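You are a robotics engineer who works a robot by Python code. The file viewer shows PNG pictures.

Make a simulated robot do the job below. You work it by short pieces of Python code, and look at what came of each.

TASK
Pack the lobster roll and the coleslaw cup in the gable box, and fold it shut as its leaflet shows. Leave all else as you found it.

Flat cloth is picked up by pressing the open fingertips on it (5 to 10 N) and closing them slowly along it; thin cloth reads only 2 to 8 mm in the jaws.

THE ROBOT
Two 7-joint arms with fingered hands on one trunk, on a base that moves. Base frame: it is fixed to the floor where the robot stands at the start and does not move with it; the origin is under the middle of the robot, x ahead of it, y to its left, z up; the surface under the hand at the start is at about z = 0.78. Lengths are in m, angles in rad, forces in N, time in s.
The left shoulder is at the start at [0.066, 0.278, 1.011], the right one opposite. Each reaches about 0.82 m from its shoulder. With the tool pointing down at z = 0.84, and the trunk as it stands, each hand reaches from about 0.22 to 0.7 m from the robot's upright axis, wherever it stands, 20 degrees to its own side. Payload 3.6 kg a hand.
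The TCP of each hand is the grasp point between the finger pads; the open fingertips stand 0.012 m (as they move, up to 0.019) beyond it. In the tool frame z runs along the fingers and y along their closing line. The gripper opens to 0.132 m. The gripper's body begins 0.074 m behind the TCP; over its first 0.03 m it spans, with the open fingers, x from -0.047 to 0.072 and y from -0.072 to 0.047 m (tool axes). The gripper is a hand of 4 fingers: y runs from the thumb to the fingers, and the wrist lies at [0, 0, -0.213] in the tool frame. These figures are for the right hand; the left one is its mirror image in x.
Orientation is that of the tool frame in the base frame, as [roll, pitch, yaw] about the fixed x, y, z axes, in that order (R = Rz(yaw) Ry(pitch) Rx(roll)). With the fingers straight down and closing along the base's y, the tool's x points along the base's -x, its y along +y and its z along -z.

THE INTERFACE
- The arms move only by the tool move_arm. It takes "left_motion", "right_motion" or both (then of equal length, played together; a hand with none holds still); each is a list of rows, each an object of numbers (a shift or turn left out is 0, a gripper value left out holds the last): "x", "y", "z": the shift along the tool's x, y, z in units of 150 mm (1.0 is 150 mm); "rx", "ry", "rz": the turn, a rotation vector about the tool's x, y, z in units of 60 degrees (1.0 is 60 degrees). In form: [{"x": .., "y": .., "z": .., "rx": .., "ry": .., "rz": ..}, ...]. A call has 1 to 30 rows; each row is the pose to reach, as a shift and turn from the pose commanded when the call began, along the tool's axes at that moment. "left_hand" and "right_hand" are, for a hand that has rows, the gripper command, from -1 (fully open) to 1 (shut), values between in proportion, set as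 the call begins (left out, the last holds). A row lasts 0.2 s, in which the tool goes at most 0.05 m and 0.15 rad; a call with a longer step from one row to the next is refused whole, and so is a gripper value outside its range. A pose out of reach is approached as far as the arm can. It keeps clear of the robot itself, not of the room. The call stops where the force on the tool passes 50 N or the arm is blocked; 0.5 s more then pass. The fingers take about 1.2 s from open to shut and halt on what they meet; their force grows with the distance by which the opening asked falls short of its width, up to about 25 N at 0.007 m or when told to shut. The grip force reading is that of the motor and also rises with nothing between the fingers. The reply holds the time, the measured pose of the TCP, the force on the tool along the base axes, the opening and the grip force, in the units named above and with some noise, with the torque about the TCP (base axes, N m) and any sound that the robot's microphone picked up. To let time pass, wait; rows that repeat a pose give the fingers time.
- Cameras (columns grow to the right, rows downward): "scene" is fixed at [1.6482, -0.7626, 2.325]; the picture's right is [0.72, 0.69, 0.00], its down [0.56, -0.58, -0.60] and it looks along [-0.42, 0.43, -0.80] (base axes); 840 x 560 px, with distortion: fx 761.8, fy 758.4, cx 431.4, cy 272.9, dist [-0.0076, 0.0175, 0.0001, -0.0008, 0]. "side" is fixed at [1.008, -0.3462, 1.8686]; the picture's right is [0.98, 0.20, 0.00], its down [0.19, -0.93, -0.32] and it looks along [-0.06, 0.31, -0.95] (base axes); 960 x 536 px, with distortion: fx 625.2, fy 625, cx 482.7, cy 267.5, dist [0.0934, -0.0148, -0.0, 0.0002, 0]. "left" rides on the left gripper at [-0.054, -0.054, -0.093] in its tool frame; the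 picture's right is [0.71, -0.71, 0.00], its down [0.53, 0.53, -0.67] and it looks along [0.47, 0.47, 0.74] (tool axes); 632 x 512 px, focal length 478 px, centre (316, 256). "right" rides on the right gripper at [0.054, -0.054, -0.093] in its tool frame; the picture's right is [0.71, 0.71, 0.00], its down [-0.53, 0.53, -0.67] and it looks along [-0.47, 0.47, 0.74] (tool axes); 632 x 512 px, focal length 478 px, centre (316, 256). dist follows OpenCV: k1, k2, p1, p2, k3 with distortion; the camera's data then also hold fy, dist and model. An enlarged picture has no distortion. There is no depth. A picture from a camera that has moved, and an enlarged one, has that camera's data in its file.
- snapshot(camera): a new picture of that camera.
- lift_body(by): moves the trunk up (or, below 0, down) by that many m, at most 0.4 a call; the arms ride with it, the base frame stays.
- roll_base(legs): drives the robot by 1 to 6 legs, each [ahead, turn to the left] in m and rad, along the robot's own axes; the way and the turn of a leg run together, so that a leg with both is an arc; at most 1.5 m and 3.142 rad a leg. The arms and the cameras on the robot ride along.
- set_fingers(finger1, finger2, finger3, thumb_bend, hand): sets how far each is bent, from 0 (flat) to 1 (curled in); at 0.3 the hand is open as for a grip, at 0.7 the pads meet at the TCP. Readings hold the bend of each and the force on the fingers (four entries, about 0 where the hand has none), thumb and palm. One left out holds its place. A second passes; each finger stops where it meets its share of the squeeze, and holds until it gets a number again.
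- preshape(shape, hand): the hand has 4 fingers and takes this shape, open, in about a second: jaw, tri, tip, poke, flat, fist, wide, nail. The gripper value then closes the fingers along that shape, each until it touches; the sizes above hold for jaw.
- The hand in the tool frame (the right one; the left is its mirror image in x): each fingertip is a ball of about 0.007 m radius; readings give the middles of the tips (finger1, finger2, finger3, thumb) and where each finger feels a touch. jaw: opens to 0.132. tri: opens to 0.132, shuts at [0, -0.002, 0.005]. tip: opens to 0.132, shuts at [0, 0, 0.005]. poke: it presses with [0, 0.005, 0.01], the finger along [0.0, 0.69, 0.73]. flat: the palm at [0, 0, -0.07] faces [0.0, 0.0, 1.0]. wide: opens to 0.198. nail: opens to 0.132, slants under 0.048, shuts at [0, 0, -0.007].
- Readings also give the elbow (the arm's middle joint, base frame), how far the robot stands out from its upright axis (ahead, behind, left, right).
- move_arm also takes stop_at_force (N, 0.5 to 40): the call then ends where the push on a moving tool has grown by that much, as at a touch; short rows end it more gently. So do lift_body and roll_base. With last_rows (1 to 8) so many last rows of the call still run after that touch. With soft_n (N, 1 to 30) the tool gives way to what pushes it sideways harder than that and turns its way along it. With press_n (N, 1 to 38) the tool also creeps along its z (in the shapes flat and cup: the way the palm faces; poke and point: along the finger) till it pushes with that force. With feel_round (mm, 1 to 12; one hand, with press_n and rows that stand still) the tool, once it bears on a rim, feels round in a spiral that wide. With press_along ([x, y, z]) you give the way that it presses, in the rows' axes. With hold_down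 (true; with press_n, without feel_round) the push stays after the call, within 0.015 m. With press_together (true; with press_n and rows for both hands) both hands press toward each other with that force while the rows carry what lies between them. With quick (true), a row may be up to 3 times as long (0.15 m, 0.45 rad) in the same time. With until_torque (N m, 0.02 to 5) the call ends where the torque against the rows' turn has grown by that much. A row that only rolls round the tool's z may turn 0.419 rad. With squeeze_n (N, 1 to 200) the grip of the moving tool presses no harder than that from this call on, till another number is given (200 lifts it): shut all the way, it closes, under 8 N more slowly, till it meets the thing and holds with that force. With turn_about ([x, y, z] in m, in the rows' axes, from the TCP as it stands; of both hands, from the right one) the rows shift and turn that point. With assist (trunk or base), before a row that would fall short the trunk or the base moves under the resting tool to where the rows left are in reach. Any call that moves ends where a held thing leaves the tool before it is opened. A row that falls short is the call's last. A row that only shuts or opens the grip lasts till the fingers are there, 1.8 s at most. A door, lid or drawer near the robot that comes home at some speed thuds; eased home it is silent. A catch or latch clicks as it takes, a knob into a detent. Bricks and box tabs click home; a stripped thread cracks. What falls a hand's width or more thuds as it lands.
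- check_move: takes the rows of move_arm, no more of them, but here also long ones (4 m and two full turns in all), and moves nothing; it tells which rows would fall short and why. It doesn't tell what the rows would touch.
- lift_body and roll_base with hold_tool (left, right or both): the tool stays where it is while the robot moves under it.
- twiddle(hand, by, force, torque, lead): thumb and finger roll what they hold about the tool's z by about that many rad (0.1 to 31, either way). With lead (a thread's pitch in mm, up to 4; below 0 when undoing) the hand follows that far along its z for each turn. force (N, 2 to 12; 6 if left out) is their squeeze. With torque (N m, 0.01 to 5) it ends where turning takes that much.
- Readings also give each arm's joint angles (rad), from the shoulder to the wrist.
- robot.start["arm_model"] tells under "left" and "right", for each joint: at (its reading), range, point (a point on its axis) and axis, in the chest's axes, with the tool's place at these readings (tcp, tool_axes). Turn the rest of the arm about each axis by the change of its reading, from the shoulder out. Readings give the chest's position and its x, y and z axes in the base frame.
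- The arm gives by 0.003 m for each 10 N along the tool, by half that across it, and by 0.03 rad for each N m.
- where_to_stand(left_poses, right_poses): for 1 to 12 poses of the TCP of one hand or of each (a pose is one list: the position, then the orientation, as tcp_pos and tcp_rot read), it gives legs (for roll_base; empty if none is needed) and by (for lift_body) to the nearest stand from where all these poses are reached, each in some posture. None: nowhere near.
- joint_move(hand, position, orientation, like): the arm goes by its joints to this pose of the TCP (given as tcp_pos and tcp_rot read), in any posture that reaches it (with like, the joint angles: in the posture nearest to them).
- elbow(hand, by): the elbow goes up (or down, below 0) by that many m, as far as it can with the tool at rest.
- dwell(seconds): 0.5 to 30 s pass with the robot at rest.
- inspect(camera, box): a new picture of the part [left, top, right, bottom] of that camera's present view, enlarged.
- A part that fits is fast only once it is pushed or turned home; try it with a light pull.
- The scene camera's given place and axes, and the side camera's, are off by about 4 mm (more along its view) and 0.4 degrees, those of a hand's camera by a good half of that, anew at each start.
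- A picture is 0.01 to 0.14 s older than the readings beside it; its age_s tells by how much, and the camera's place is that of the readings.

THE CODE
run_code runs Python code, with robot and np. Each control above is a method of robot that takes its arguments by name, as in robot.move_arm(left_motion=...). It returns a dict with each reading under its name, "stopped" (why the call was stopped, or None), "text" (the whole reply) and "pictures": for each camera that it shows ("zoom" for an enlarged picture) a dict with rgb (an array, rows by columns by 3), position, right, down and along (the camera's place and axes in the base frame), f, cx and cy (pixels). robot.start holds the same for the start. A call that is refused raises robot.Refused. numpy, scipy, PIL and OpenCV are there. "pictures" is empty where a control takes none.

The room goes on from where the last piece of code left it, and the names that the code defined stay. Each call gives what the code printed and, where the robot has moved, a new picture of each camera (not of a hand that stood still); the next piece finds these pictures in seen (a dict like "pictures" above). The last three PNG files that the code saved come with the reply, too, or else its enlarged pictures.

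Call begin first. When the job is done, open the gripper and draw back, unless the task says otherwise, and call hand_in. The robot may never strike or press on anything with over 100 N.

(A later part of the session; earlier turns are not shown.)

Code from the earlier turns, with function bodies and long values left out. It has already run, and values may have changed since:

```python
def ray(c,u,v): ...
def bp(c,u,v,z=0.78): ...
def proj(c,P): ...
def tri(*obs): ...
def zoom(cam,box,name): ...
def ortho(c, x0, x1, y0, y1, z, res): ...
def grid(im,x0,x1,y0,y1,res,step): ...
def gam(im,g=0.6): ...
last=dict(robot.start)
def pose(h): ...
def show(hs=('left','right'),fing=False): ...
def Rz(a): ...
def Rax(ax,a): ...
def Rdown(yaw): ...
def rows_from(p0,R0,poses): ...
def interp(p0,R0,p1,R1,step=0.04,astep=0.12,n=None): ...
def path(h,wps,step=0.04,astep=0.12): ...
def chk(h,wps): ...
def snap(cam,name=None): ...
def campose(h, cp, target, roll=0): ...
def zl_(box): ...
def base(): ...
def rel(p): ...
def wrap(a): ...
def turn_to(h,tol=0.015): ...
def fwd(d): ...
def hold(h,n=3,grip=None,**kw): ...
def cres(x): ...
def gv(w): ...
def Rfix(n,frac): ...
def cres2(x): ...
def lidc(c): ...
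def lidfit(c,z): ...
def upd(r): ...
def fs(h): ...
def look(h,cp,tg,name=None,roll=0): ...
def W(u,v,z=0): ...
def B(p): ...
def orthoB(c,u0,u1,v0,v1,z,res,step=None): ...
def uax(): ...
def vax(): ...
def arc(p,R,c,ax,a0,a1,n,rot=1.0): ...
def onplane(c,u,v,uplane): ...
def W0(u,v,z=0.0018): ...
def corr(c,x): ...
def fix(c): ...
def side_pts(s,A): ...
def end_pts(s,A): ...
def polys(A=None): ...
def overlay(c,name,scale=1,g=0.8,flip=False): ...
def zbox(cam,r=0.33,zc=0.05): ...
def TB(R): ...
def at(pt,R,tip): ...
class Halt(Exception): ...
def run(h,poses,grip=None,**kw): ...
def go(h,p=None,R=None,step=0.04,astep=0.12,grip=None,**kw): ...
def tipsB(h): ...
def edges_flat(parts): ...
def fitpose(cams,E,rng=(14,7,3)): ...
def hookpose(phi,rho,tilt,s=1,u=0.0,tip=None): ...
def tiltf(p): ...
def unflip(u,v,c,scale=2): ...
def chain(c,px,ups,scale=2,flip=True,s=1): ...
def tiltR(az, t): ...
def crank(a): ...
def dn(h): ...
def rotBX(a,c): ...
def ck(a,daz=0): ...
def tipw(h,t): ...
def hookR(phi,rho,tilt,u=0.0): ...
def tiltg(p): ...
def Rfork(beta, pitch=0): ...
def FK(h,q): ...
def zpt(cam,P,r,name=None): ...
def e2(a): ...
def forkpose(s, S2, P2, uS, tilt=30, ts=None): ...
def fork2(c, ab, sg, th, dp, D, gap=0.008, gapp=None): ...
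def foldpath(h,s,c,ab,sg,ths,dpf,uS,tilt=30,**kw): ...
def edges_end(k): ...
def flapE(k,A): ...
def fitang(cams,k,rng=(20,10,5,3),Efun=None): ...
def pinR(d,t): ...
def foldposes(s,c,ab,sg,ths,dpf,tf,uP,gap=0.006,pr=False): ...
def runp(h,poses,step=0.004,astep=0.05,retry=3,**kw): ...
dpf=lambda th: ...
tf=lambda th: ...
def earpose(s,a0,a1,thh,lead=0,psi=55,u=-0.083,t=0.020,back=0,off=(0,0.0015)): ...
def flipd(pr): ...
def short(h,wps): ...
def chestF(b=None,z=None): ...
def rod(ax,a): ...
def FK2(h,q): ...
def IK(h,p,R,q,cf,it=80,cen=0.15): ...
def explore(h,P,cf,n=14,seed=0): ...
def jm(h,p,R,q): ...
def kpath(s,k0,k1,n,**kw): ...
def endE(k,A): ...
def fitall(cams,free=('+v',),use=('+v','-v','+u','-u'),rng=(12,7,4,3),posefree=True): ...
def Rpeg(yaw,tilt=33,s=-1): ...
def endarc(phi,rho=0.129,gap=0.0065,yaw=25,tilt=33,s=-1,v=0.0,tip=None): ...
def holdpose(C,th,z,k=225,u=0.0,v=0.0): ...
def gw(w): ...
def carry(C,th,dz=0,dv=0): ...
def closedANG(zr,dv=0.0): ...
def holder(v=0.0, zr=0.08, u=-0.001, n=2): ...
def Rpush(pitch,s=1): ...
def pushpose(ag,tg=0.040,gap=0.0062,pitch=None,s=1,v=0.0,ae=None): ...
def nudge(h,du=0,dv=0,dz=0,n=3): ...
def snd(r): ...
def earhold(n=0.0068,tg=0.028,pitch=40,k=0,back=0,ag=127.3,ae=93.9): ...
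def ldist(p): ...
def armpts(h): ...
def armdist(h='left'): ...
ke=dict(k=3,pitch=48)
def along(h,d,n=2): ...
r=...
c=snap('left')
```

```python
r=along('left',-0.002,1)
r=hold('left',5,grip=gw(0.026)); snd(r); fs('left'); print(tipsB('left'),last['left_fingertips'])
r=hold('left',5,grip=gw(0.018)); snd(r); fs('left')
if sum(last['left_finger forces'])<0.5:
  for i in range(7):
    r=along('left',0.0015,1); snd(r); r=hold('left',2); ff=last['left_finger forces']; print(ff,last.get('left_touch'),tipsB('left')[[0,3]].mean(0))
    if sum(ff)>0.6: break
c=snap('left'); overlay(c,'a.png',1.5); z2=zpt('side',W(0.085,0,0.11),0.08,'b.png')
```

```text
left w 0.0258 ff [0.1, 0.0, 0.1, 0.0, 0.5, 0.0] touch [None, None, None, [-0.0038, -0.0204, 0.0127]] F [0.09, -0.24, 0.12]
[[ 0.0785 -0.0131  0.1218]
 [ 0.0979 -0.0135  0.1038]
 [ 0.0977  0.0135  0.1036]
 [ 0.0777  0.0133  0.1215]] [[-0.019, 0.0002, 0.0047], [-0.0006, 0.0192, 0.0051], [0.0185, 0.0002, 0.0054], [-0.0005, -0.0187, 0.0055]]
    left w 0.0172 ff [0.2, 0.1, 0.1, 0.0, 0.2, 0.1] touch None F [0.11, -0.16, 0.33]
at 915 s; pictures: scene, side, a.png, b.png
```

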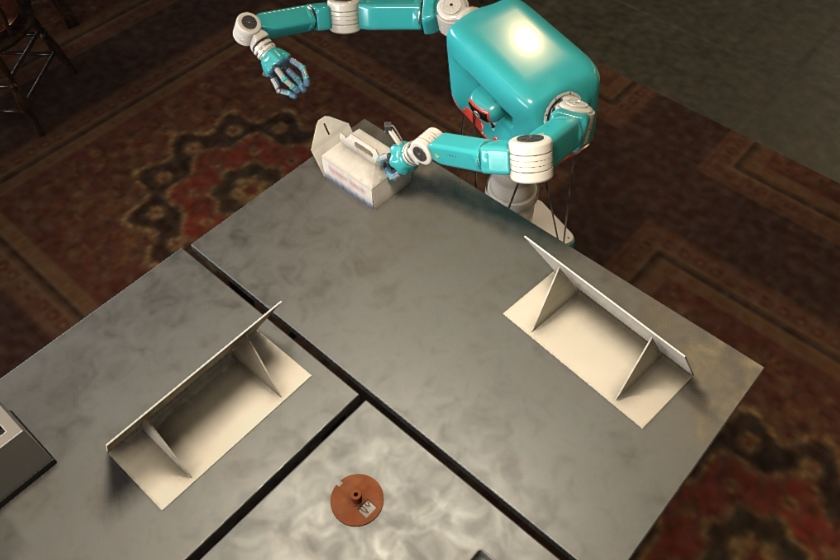

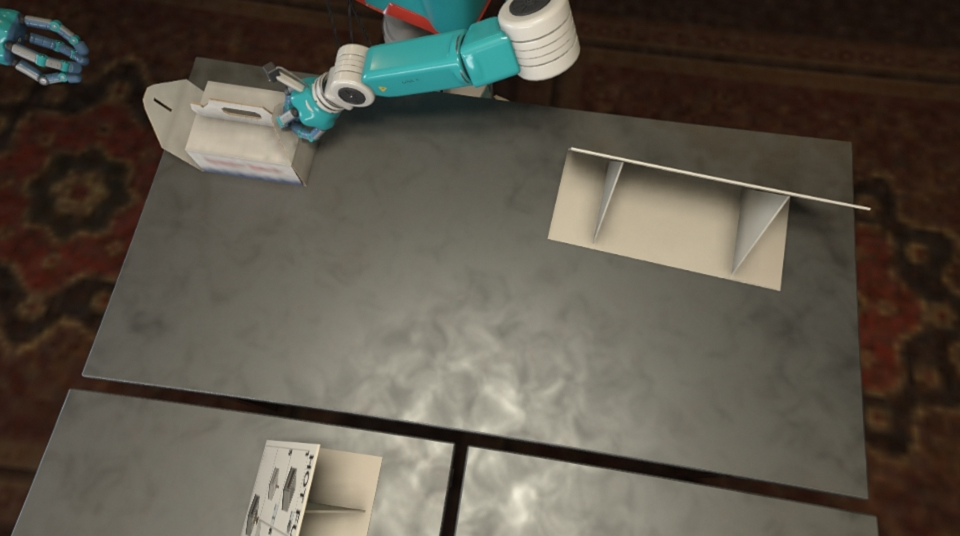

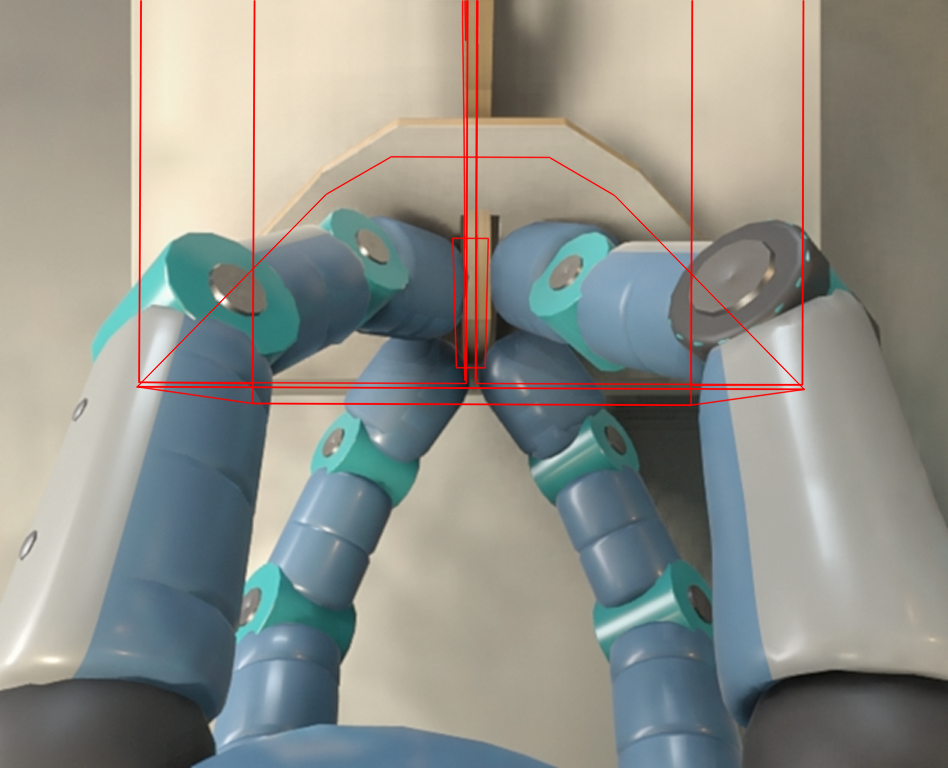

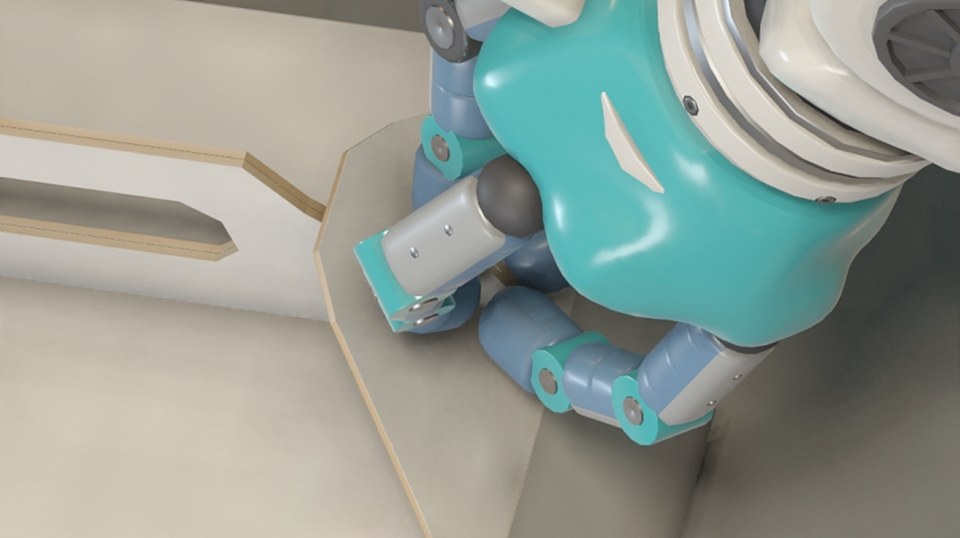

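```python
r=along('left',0.002,1); snd(r); fs('left')
r=hold('left',6,grip=1.0,squeeze_n=14); snd(r); fs('left'); print(tipsB('left'))
zs=zbox('scene',0.22); zs2=zbox('side',0.22); fitall([zs,zs2],free=('+u','-u'),rng=(7,4,3))
kp=dict(s=-1)
P=[pushpose(62,gap=0.035,**kp),pushpose(62,gap=0.010,**kp),pushpose(93,**kp),pushpose(115,**kp),pushpose(131,**kp)]
t=short('right',P); print(t)
if t.startswith('every'):
    go('right',*P[0],step=0.02); go('right',*P[1],step=0.008)
    runp('right',[pushpose(a,**kp) for a in (63,70,77,84,88)],step=0.004); hold('right',2); fs('right'); print(tipsB('right'))
    z=zoom('right',[216,90,416,290],'b.png'); overlay(zs,'a.png')
```

```text
left w 0.018 ff [0.1, 0.1, 0.1, 0.1, 0.1, 0.1] touch None F [-0.8, 0.2, 0.0]
    left w 0.0069 ff [13.0, 13.1, 12.4, 0.0, 13.4, 0.0] touch [[-0.006, -0.0022, 0.0053], [0.0017, 0.0048, 0.0054], [0.0066, 0.0021, 0.0055], [-0.0022, -0.0064, 0.0041]] F [-0.11, -0.01, -0.14]
[[ 0.082  -0.005   0.1178]
 [ 0.0902 -0.0061  0.109 ]
 [ 0.0899  0.0057  0.1089]
 [ 0.0818  0.006   0.1178]]
pose [0.4744 0.176 ] 0.0308 d [-0.2 -1.6 -0.9] {'+u': [93.2, 127.0], '-u': [62.7, 62.1]} inl 276 of 355
every row is in reach
    right w 0.0302 ff [0.0, 0.1, 0.1, 0.0, 0.0, 0.0] touch None F [-0.22, 0.08, 0.1]
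[[-0.1203  0.014   0.0933]
 [-0.1111  0.0144  0.1213]
 [-0.1116 -0.0156  0.1224]
 [-0.1203 -0.0158  0.0922]]
at 926 s; pictures: scene, right, left, side, b.png, a.png
```

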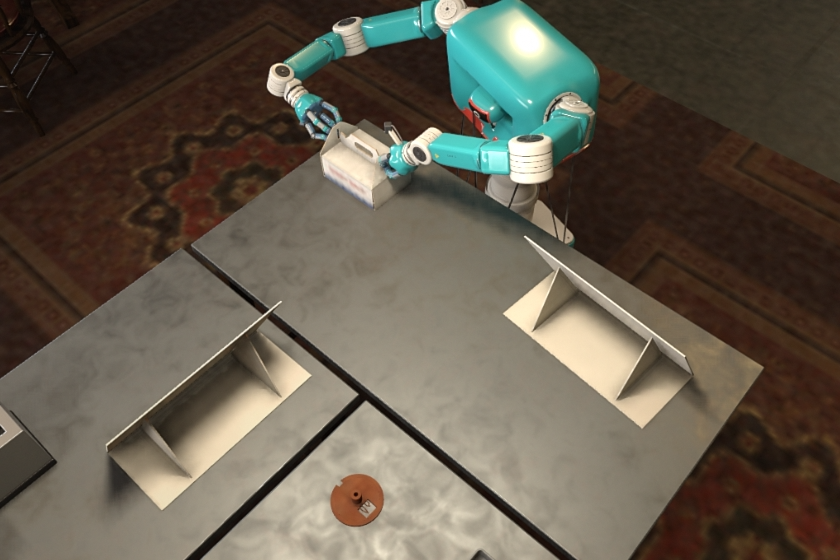

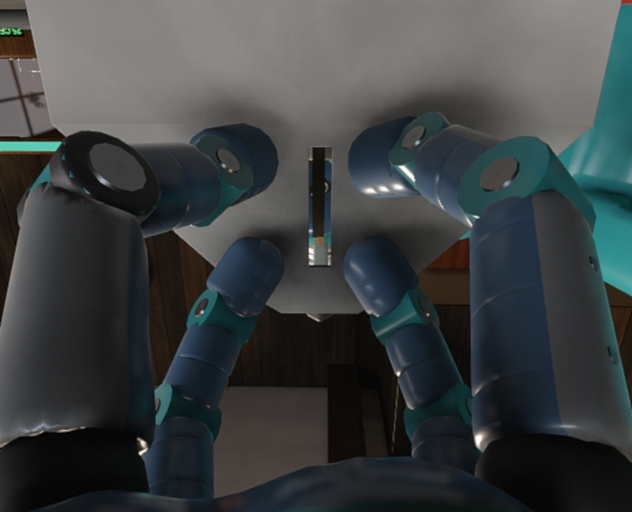

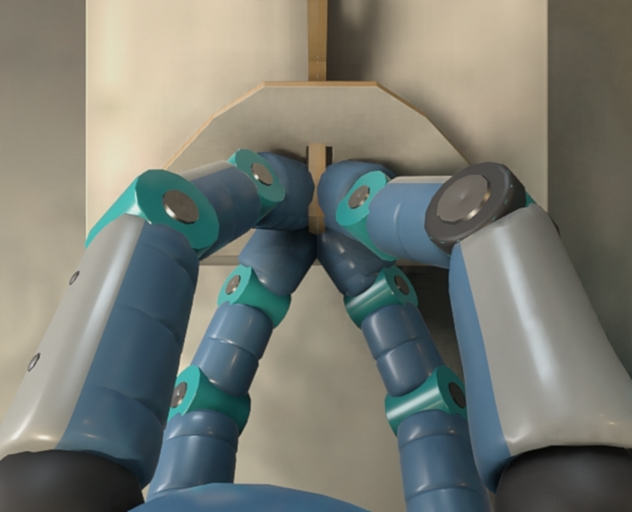

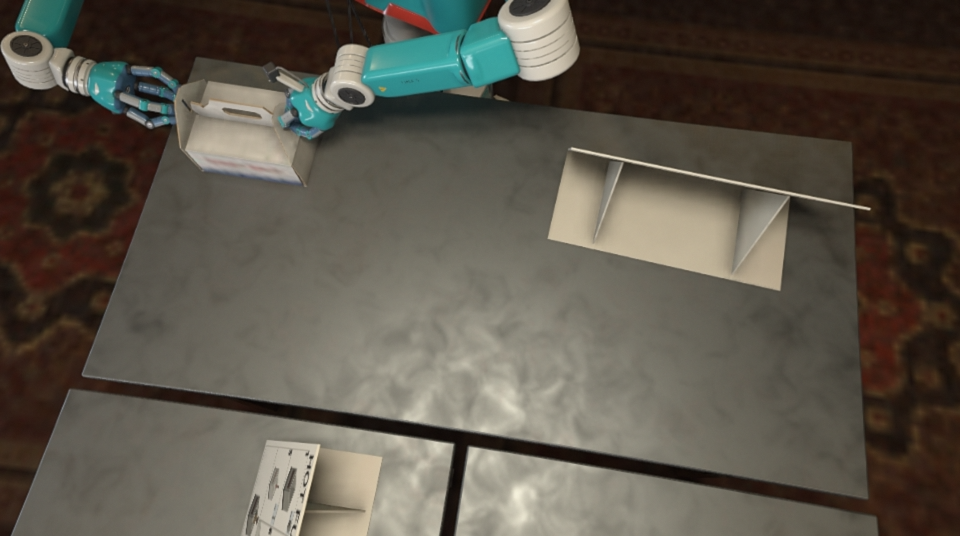

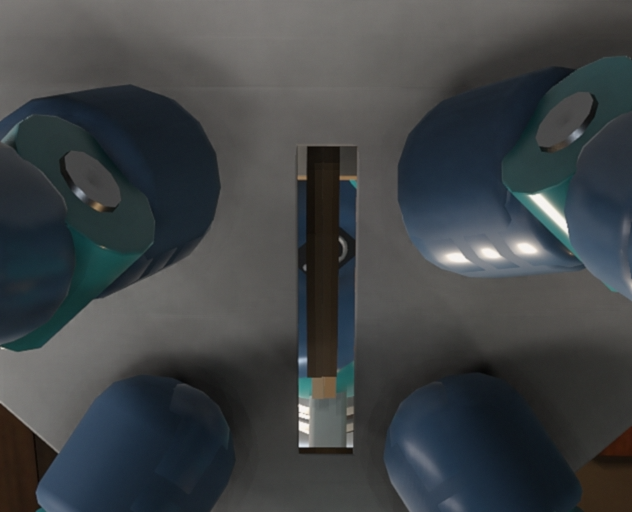

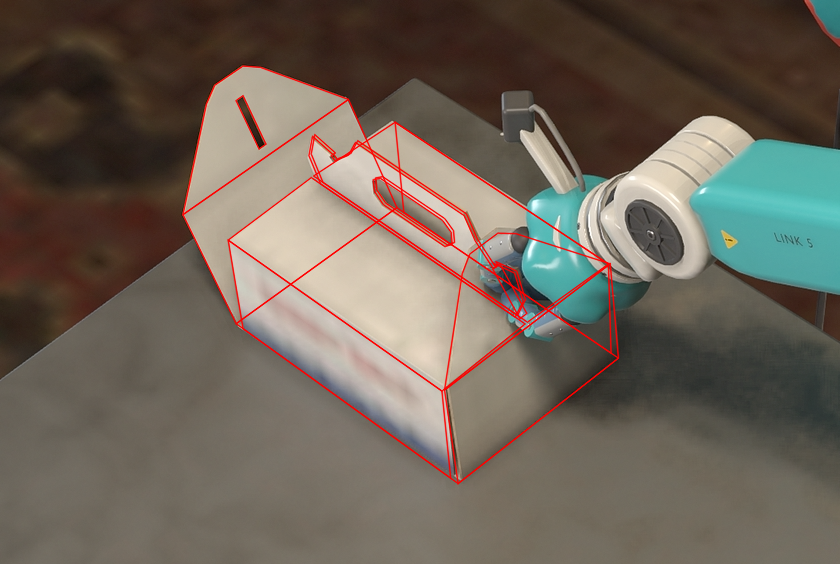

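```python
r=nudge('left',dz=-0.0015); snd(r); fs('left'); print(tipsB('left').mean(0))
for a in (94,100,105,109,113):
    r=runp('right',[pushpose(a,**kp)],step=0.002,astep=0.03); snd(r); ff=last['right_finger forces']; print(a,ff,last['left_contact_force'],tipsB('right')[[1,2]].mean(0))
    if sum(ff)>4: break
r=hold('right',2); snd(r)
z=zoom('right',[216,110,416,310],'b.png'); z2=zpt('side',W(-0.08,0,0.11),0.07,'a.png'); z1=zpt('scene',W(0,0,0.09),0.16,'c.png')
```

```text
left w 0.0074 ff [13.4, 14.3, 13.3, 0.0, 14.1, 0.1] touch [[-0.0045, -0.0023, 0.0049], [0.0021, 0.0049, 0.0051], [0.0054, 0.0033, 0.0053], [-0.0017, -0.0064, 0.0037]] F [1.8, 0.7, 1.3]
[0.0858 0.0028 0.1131]
94 [0.0, 0.7, 0.0, 0.0, 0.0, 0.0] [1.4, -0.5, 1.0] [-0.1011 -0.0005  0.1212]
100 [0.0, 1.3, 0.0, 0.1, 0.1, 0.0] [1.9, -0.2, 1.2] [-0.0953 -0.0011  0.1233]
105 [0.0, 1.3, 0.0, 0.0, 0.0, 0.1] [1.2, -0.7, 1.0] [-0.0921  0.0019  0.123 ]
109 [0.1, 1.8, 0.1, 0.1, 0.0, 0.1] [1.4, -0.8, 0.5] [-0.0897  0.0006  0.1211]
113 [0.1, 0.7, 0.7, 0.0, 0.1, 0.0] [1.3, 0.3, 1.4] [-0.0855 -0.0015  0.1218]
at 934 s; pictures: scene, right, side, b.png, a.png, c.png
```

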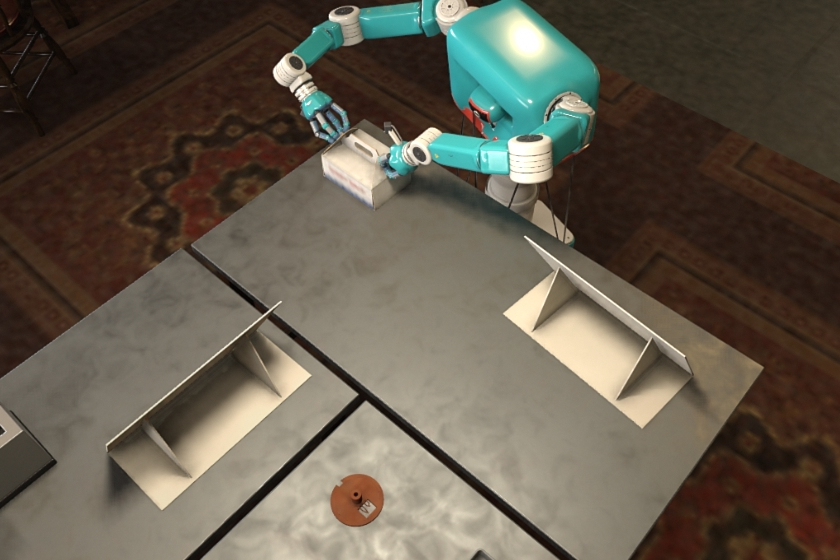

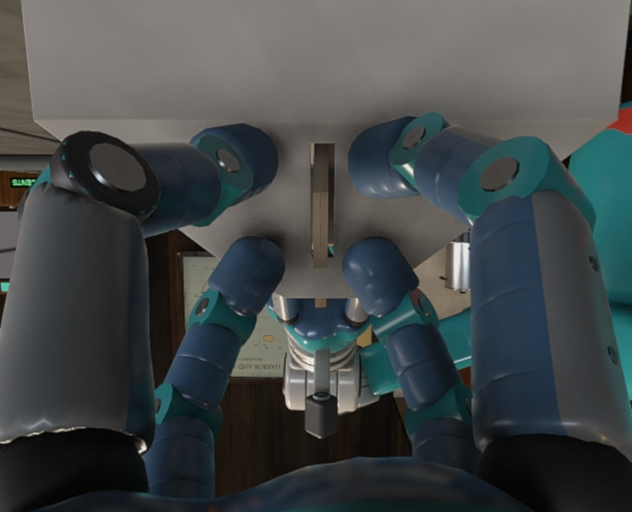

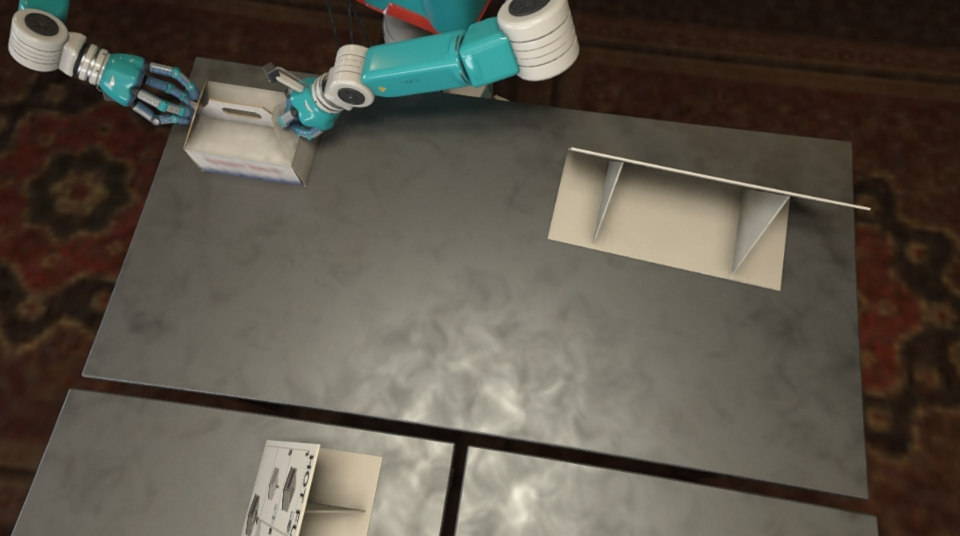

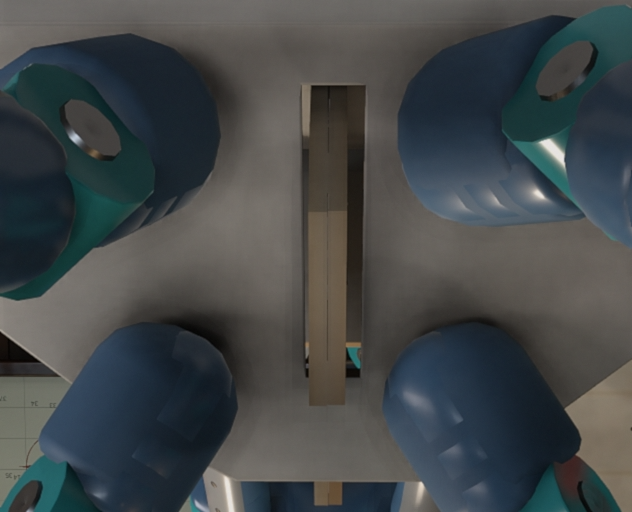

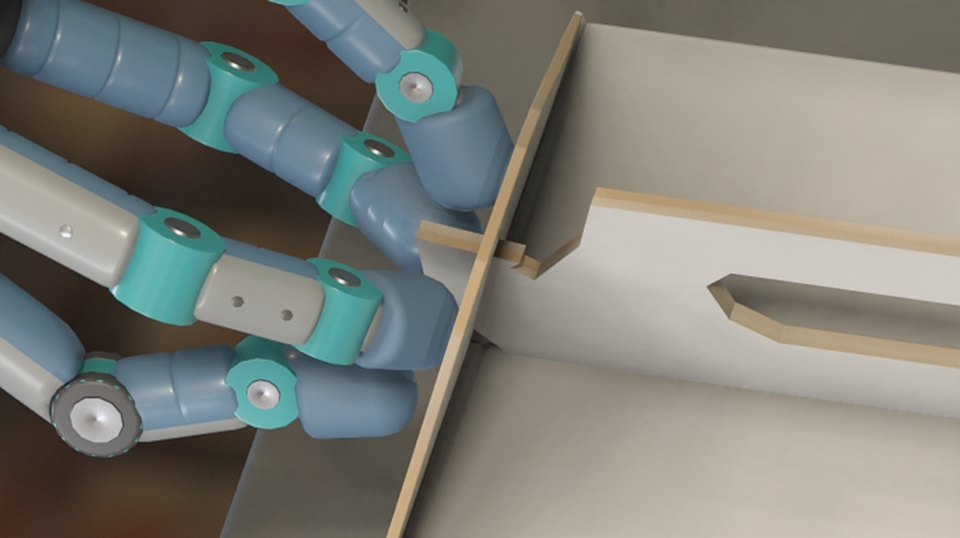

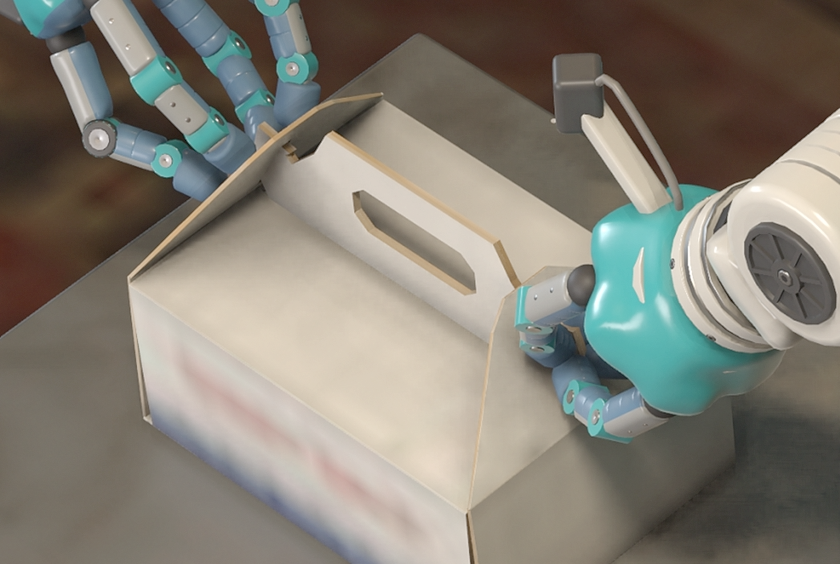

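```python
for a in (116,119,121,123,125,127,129):
    r=runp('right',[pushpose(a,**kp)],step=0.002,astep=0.03); snd(r); ff=last['right_finger forces']; print(a,ff,last['left_contact_force'],tipsB('right')[[1,2]].mean(0),tipsB('left').mean(0))
    if sum(ff)>5: break
r=hold('right',2); snd(r)
z2=zpt('side',W(-0.08,0,0.11),0.06,'a.png'); z3=zpt('side',W(0.075,0,0.11),0.06,'b.png'); z1=zpt('scene',W(0,0,0.09),0.16,'c.png')
```

```text
>> heard: click, click
116 [0.0, 4.4, 0.0, 0.0, 0.1, 0.0] [2.2, -0.4, 1.1] [-0.0837  0.0012  0.1207] [0.0858 0.003  0.1132]
119 [0.0, 6.6, 0.1, 0.0, 0.1, 0.0] [3.3, -0.9, 0.8] [-0.0826  0.001   0.1204] [0.0861 0.0031 0.1132]
at 937 s; pictures: scene, right, side, a.png, b.png, c.png
```

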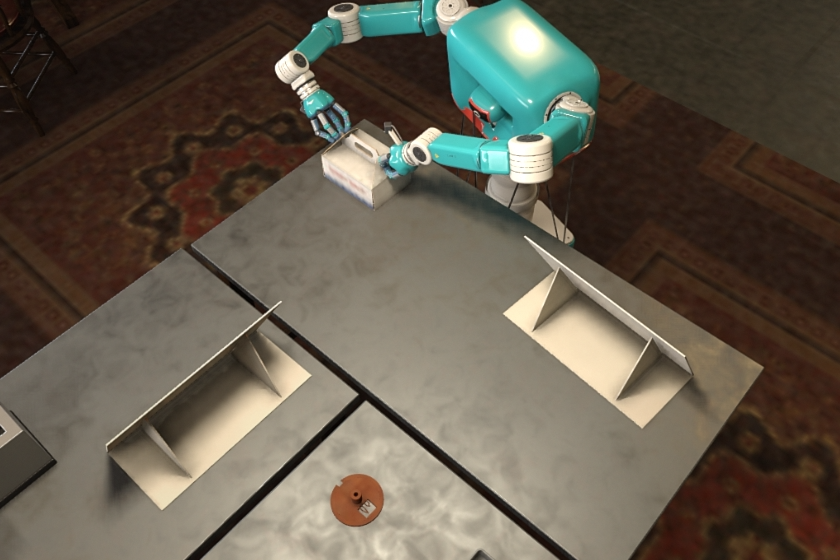

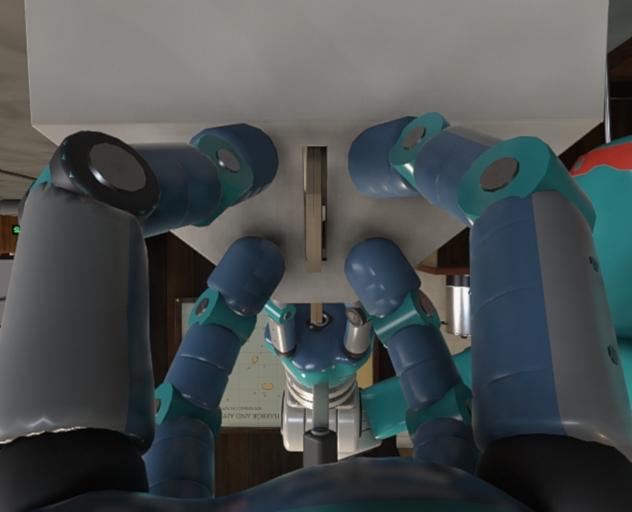

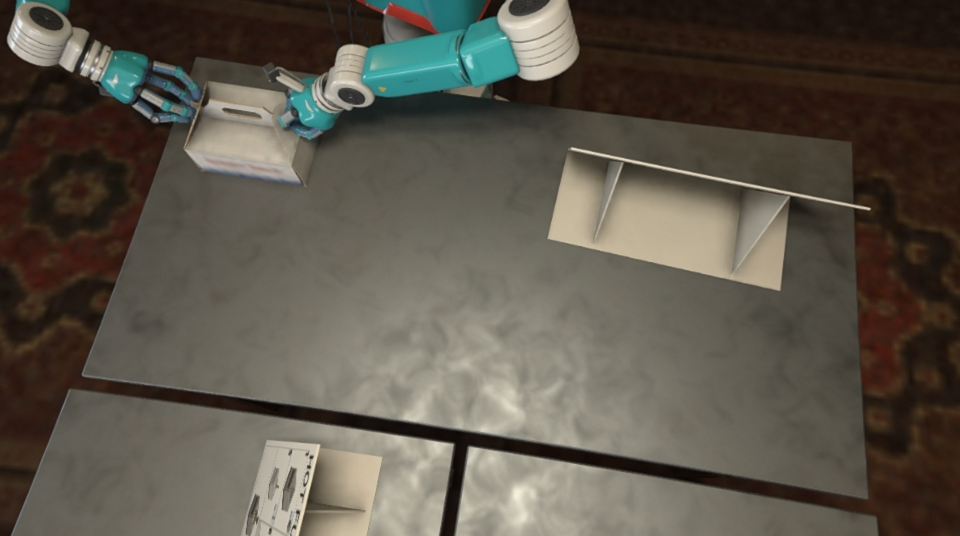

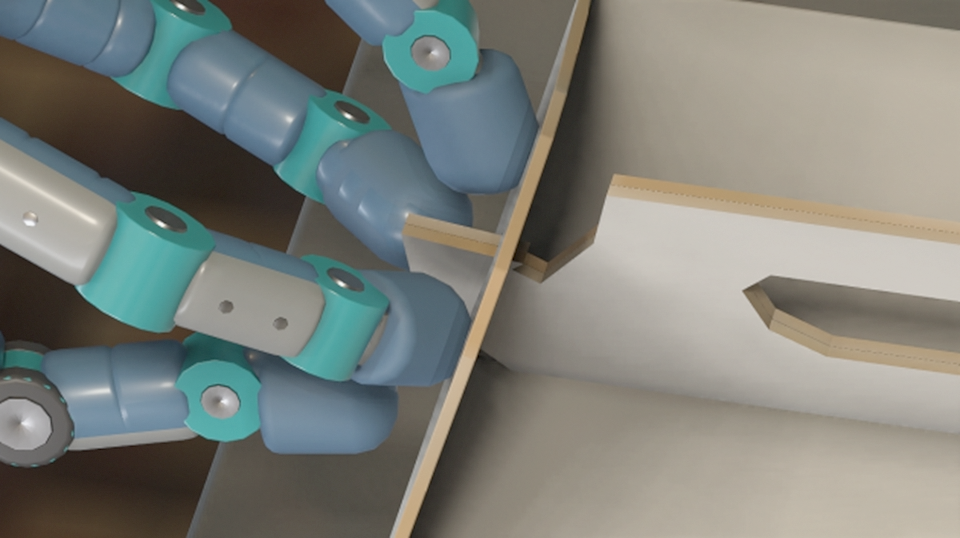

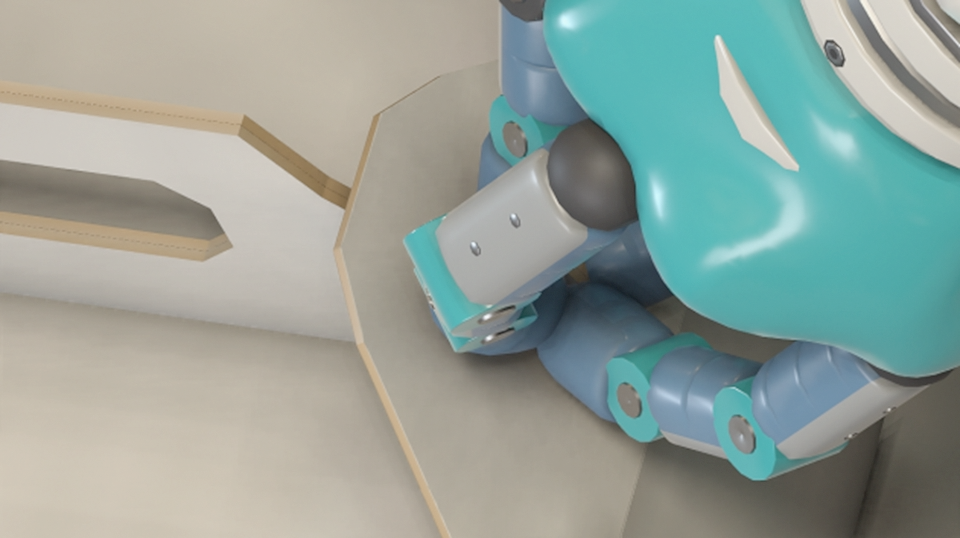

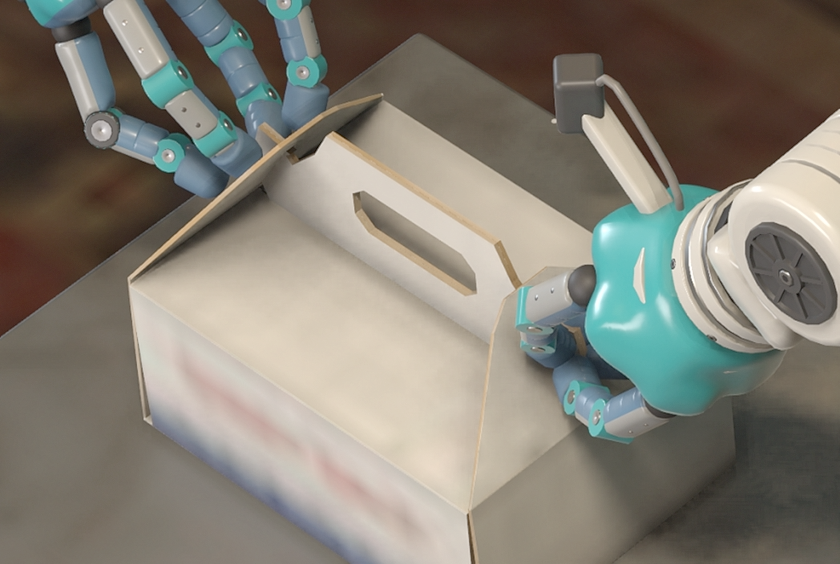

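```python
r=nudge('left',dz=-0.0018); snd(r); r=hold('left',3); snd(r); fs('left'); print(tipsB('left').mean(0))
r=hold('right',2); snd(r); fs('right'); print(tipsB('right')[[1,2]].mean(0))
z2=zpt('side',W(-0.08,0,0.11),0.06,'a.png'); z3=zpt('side',W(0.075,0,0.11),0.06,'b.png'); z=zoom('left',[216,60,416,260],'c.png')
```

```text
left w 0.0075 ff [14.0, 14.2, 14.6, 0.0, 14.1, 0.0] touch [[-0.006, -0.0027, 0.0047], [0.002, 0.005, 0.005], [0.0064, 0.0033, 0.005], [-0.0019, -0.0046, 0.004]] F [1.57, 0.58, 3.95]
[0.0894 0.0033 0.1122]
    right w 0.0303 ff [0.1, 6.3, 0.0, 0.0, 0.0, 0.0] touch [None, [-0.0044, 0.0211, 0.0133], None, None] F [-3.85, 0.33, 5.76]
[-0.0814  0.0009  0.1212]
at 940 s; pictures: scene, side, a.png, b.png, c.png
```

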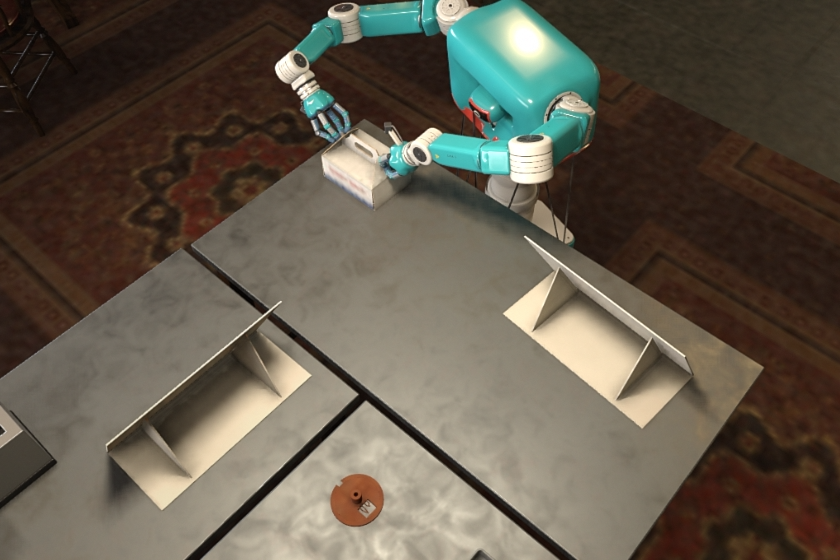

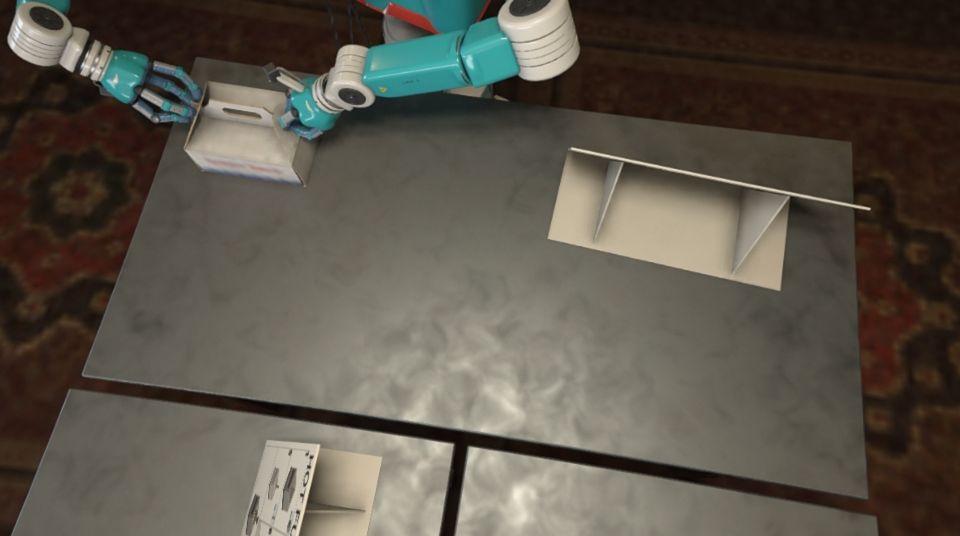

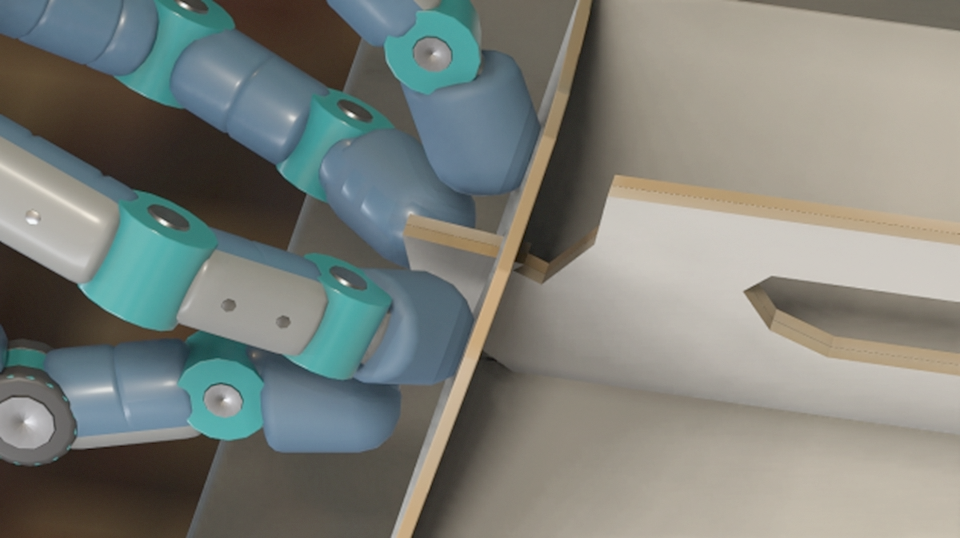

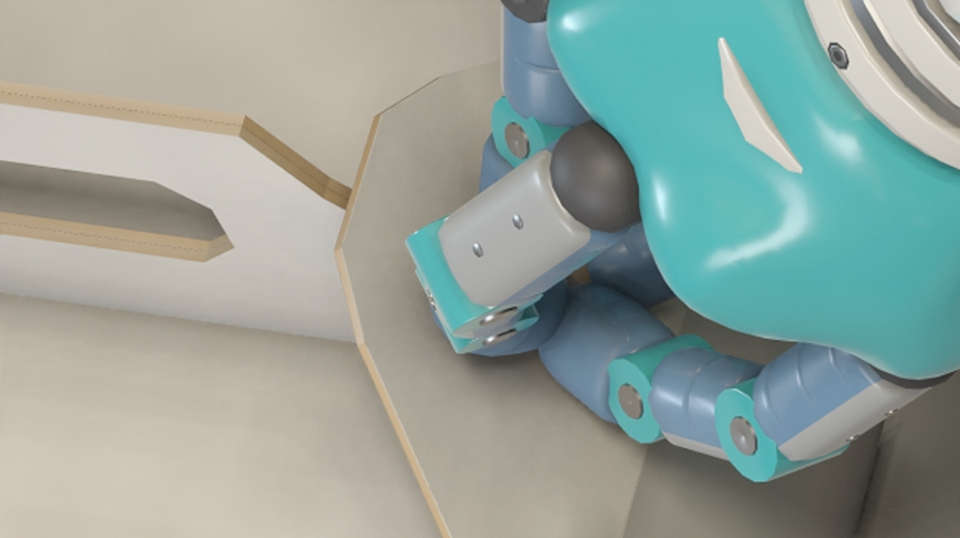

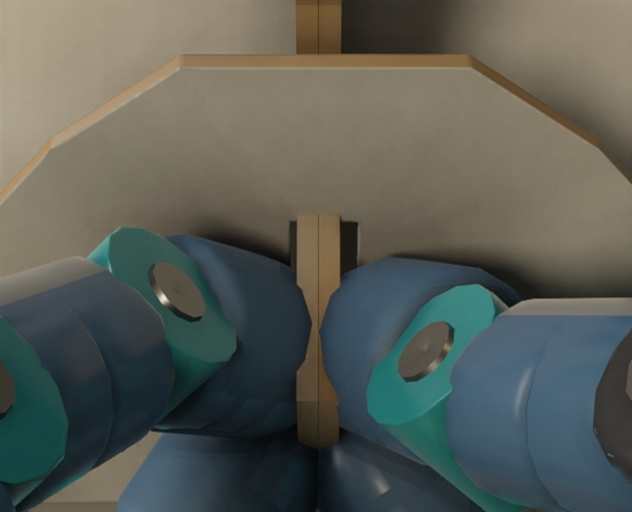

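```python
for i in range(3):
    r=nudge('left',dz=-0.0012); snd(r); r=hold('left',3); snd(r)
    print(last['left_mean force'],last['right_finger forces'],tipsB('left').mean(0))
    if sum(last['right_finger forces'])<3.5 or last['left_mean force'][2]>9: break
z2=zpt('side',W(-0.08,0,0.11),0.06,'a.png'); z3=zpt('side',W(0.075,0,0.11),0.06,'b.png'); z=zoom('left',[216,60,416,260],'c.png')
```

```text
[0.5, -0.65, 5.57] [0.1, 5.9, 0.0, 0.0, 0.1, 0.1] [0.0896 0.0033 0.112 ]
[2.28, 0.72, 7.29] [0.0, 4.5, 0.0, 0.1, 0.1, 0.0] [0.0896 0.0032 0.1118]
[1.3, -0.29, 10.6] [0.0, 5.4, 0.1, 0.0, 0.0, 0.1] [0.0879 0.0037 0.1111]
at 947 s; pictures: scene, side, a.png, b.png, c.png
```

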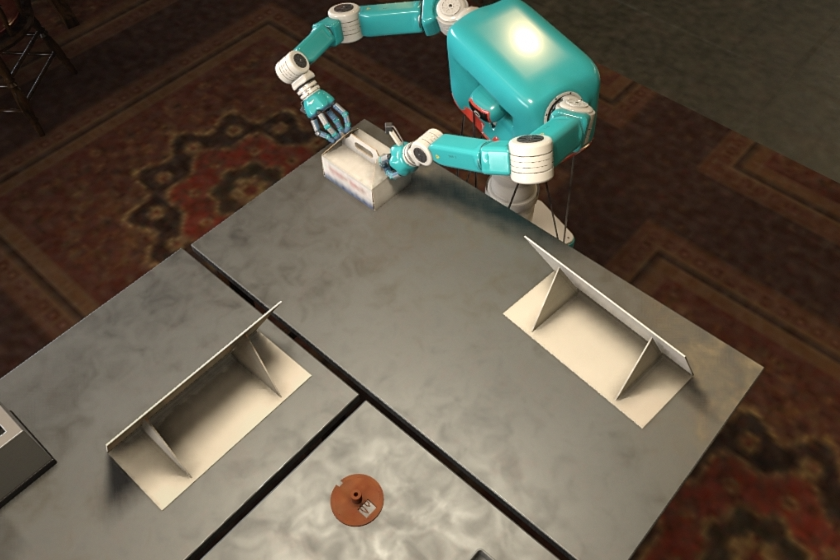

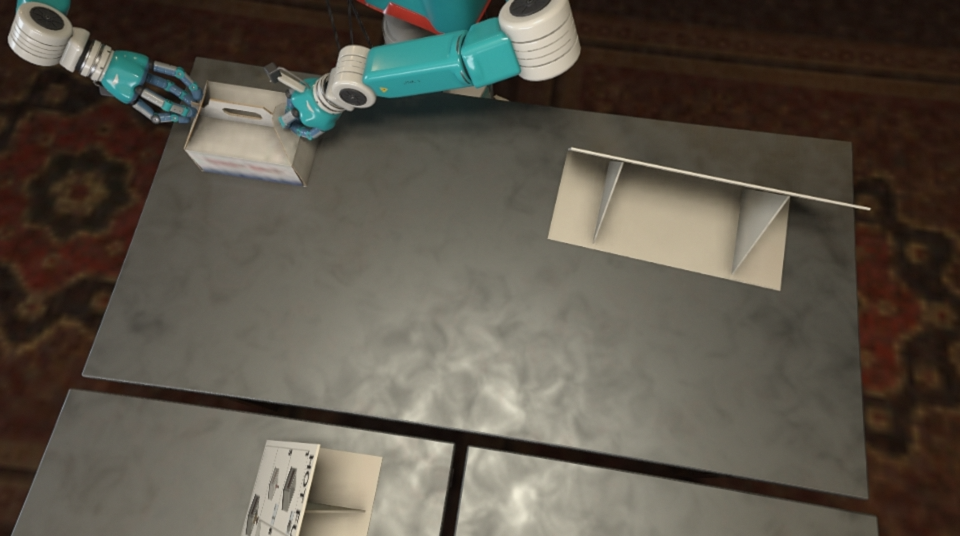

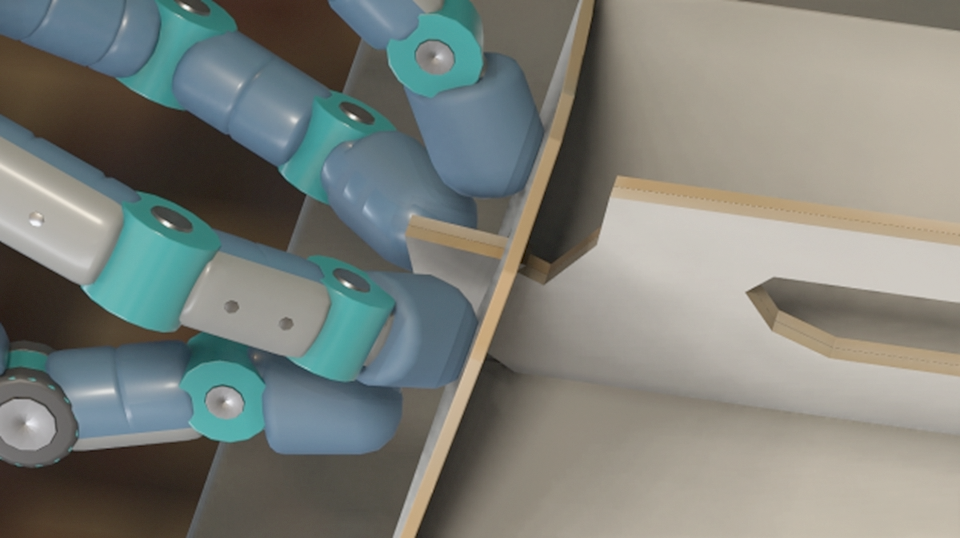

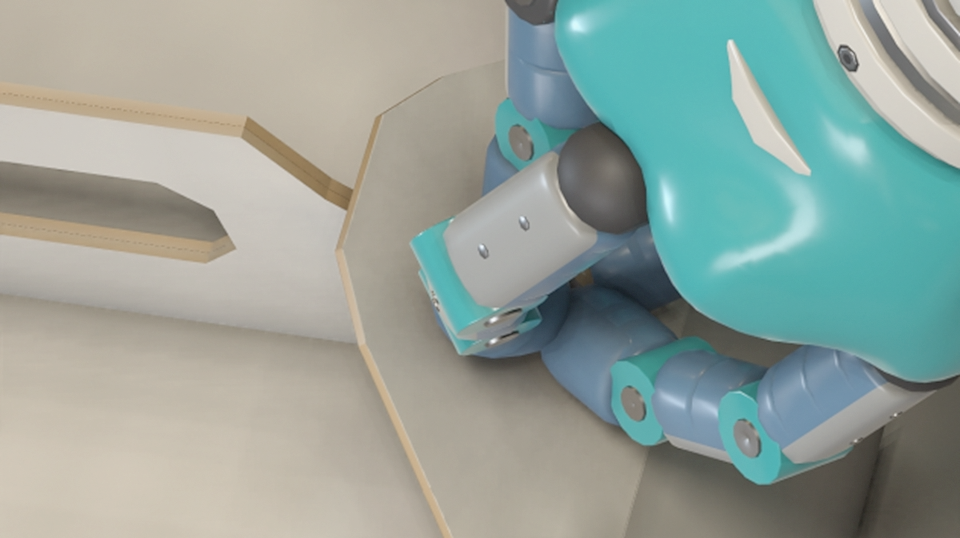

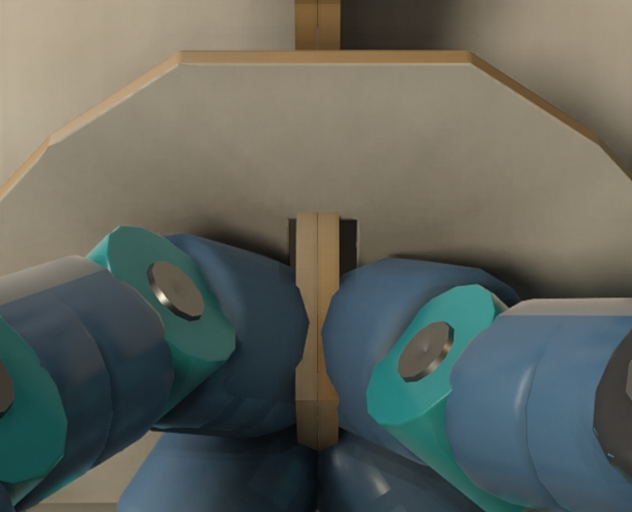

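```python
r=robot.dwell(seconds=0.6)
print(r['text'][:1800])
import inspect as _i
zpt('side',W(-0.08,0,0.11),0.06,'a.png')
zpt('scene',W(0,0,0.10),0.14,'b.png')
```

```text
time_s: 947.3
left_tcp_pos: [0.5647, 0.1825, 0.8932]
left_tcp_rot: [-2.569, 0.502, 0.982]
left_contact_force: [1.5, -0.8, 10.2]
left_mean force: [1.56, -0.59, 10.41]
left_moment: [-0.01, 0.04, 0.06]
left_grip_width: 0.0077
left_grip_force: 13.7
left_shape: wide
left_bend: [0.7, 0.7, 0.7, 0.68]
left_finger forces: [14.1, 15.9, 16.1, 0.1, 13.5, 0.1]
left_fingertips: [[-0.0077, -0.0003, 0.0036], [0.0, 0.0089, 0.0047], [0.0084, -0.0002, 0.0042], [0.0, -0.0082, 0.0037]]
left_touch: [[-0.0057, -0.0026, 0.0048], [0.0023, 0.0071, 0.0047], [0.0055, 0.003, 0.0062], [-0.0022, -0.0051, 0.0036]]
left_joint angles: [2.012, 1.021, -1.836, 2.025, 1.887, -0.403, 2.337]
left_elbow: [0.9736, 0.2334, 1.1605]
right_tcp_pos: [0.3775, 0.1741, 0.8911]
right_tcp_rot: [2.452, 0.561, 2.177]
right_contact_force: [-3.5, -0.3, 4.5]
right_mean force: [-3.27, -0.25, 4.75]
right_moment: [0.06, -0.1, 0.02]
right_grip_width: 0.03
right_grip_force: 0.0
right_shape: jaw
right_bend: [0.61, 0.61, 0.61, 0.61]
right_finger forces: [0.1, 5.3, 0.1, 0.0, 0.0, 0.1]
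right_fingertips: [[0.0206, -0.0002, 0.0048], [-0.0001, 0.0222, 0.0045], [-0.0226, 0.0005, 0.0048], [0.0003, -0.022, 0.0052]]
right_touch: [-, [-0.004, 0.0206, 0.0126], -, -]
right_joint angles: [1.281, 0.925, -0.897, 1.395, 2.194, -1.389, -1.957]
right_elbow: [0.1259, 0.4374, 0.9881]
trunk travel left (down, up): [-0.289, 0.387]
robot x, y, heading: [0.6408, 0.6335, -1.826]
stands out: [0.616, 0.26, 0.494, 0.526]
chest position: [0.636, 0.615, 1.012]
chest axes: [[-0.2475, -0.9633, -0.1038], [0.9685, -0.2488, 0.0002], [-0.026, -0.1005, 0.9946]]
at 947 s; pictures: scene, side, a.png, b.png
```

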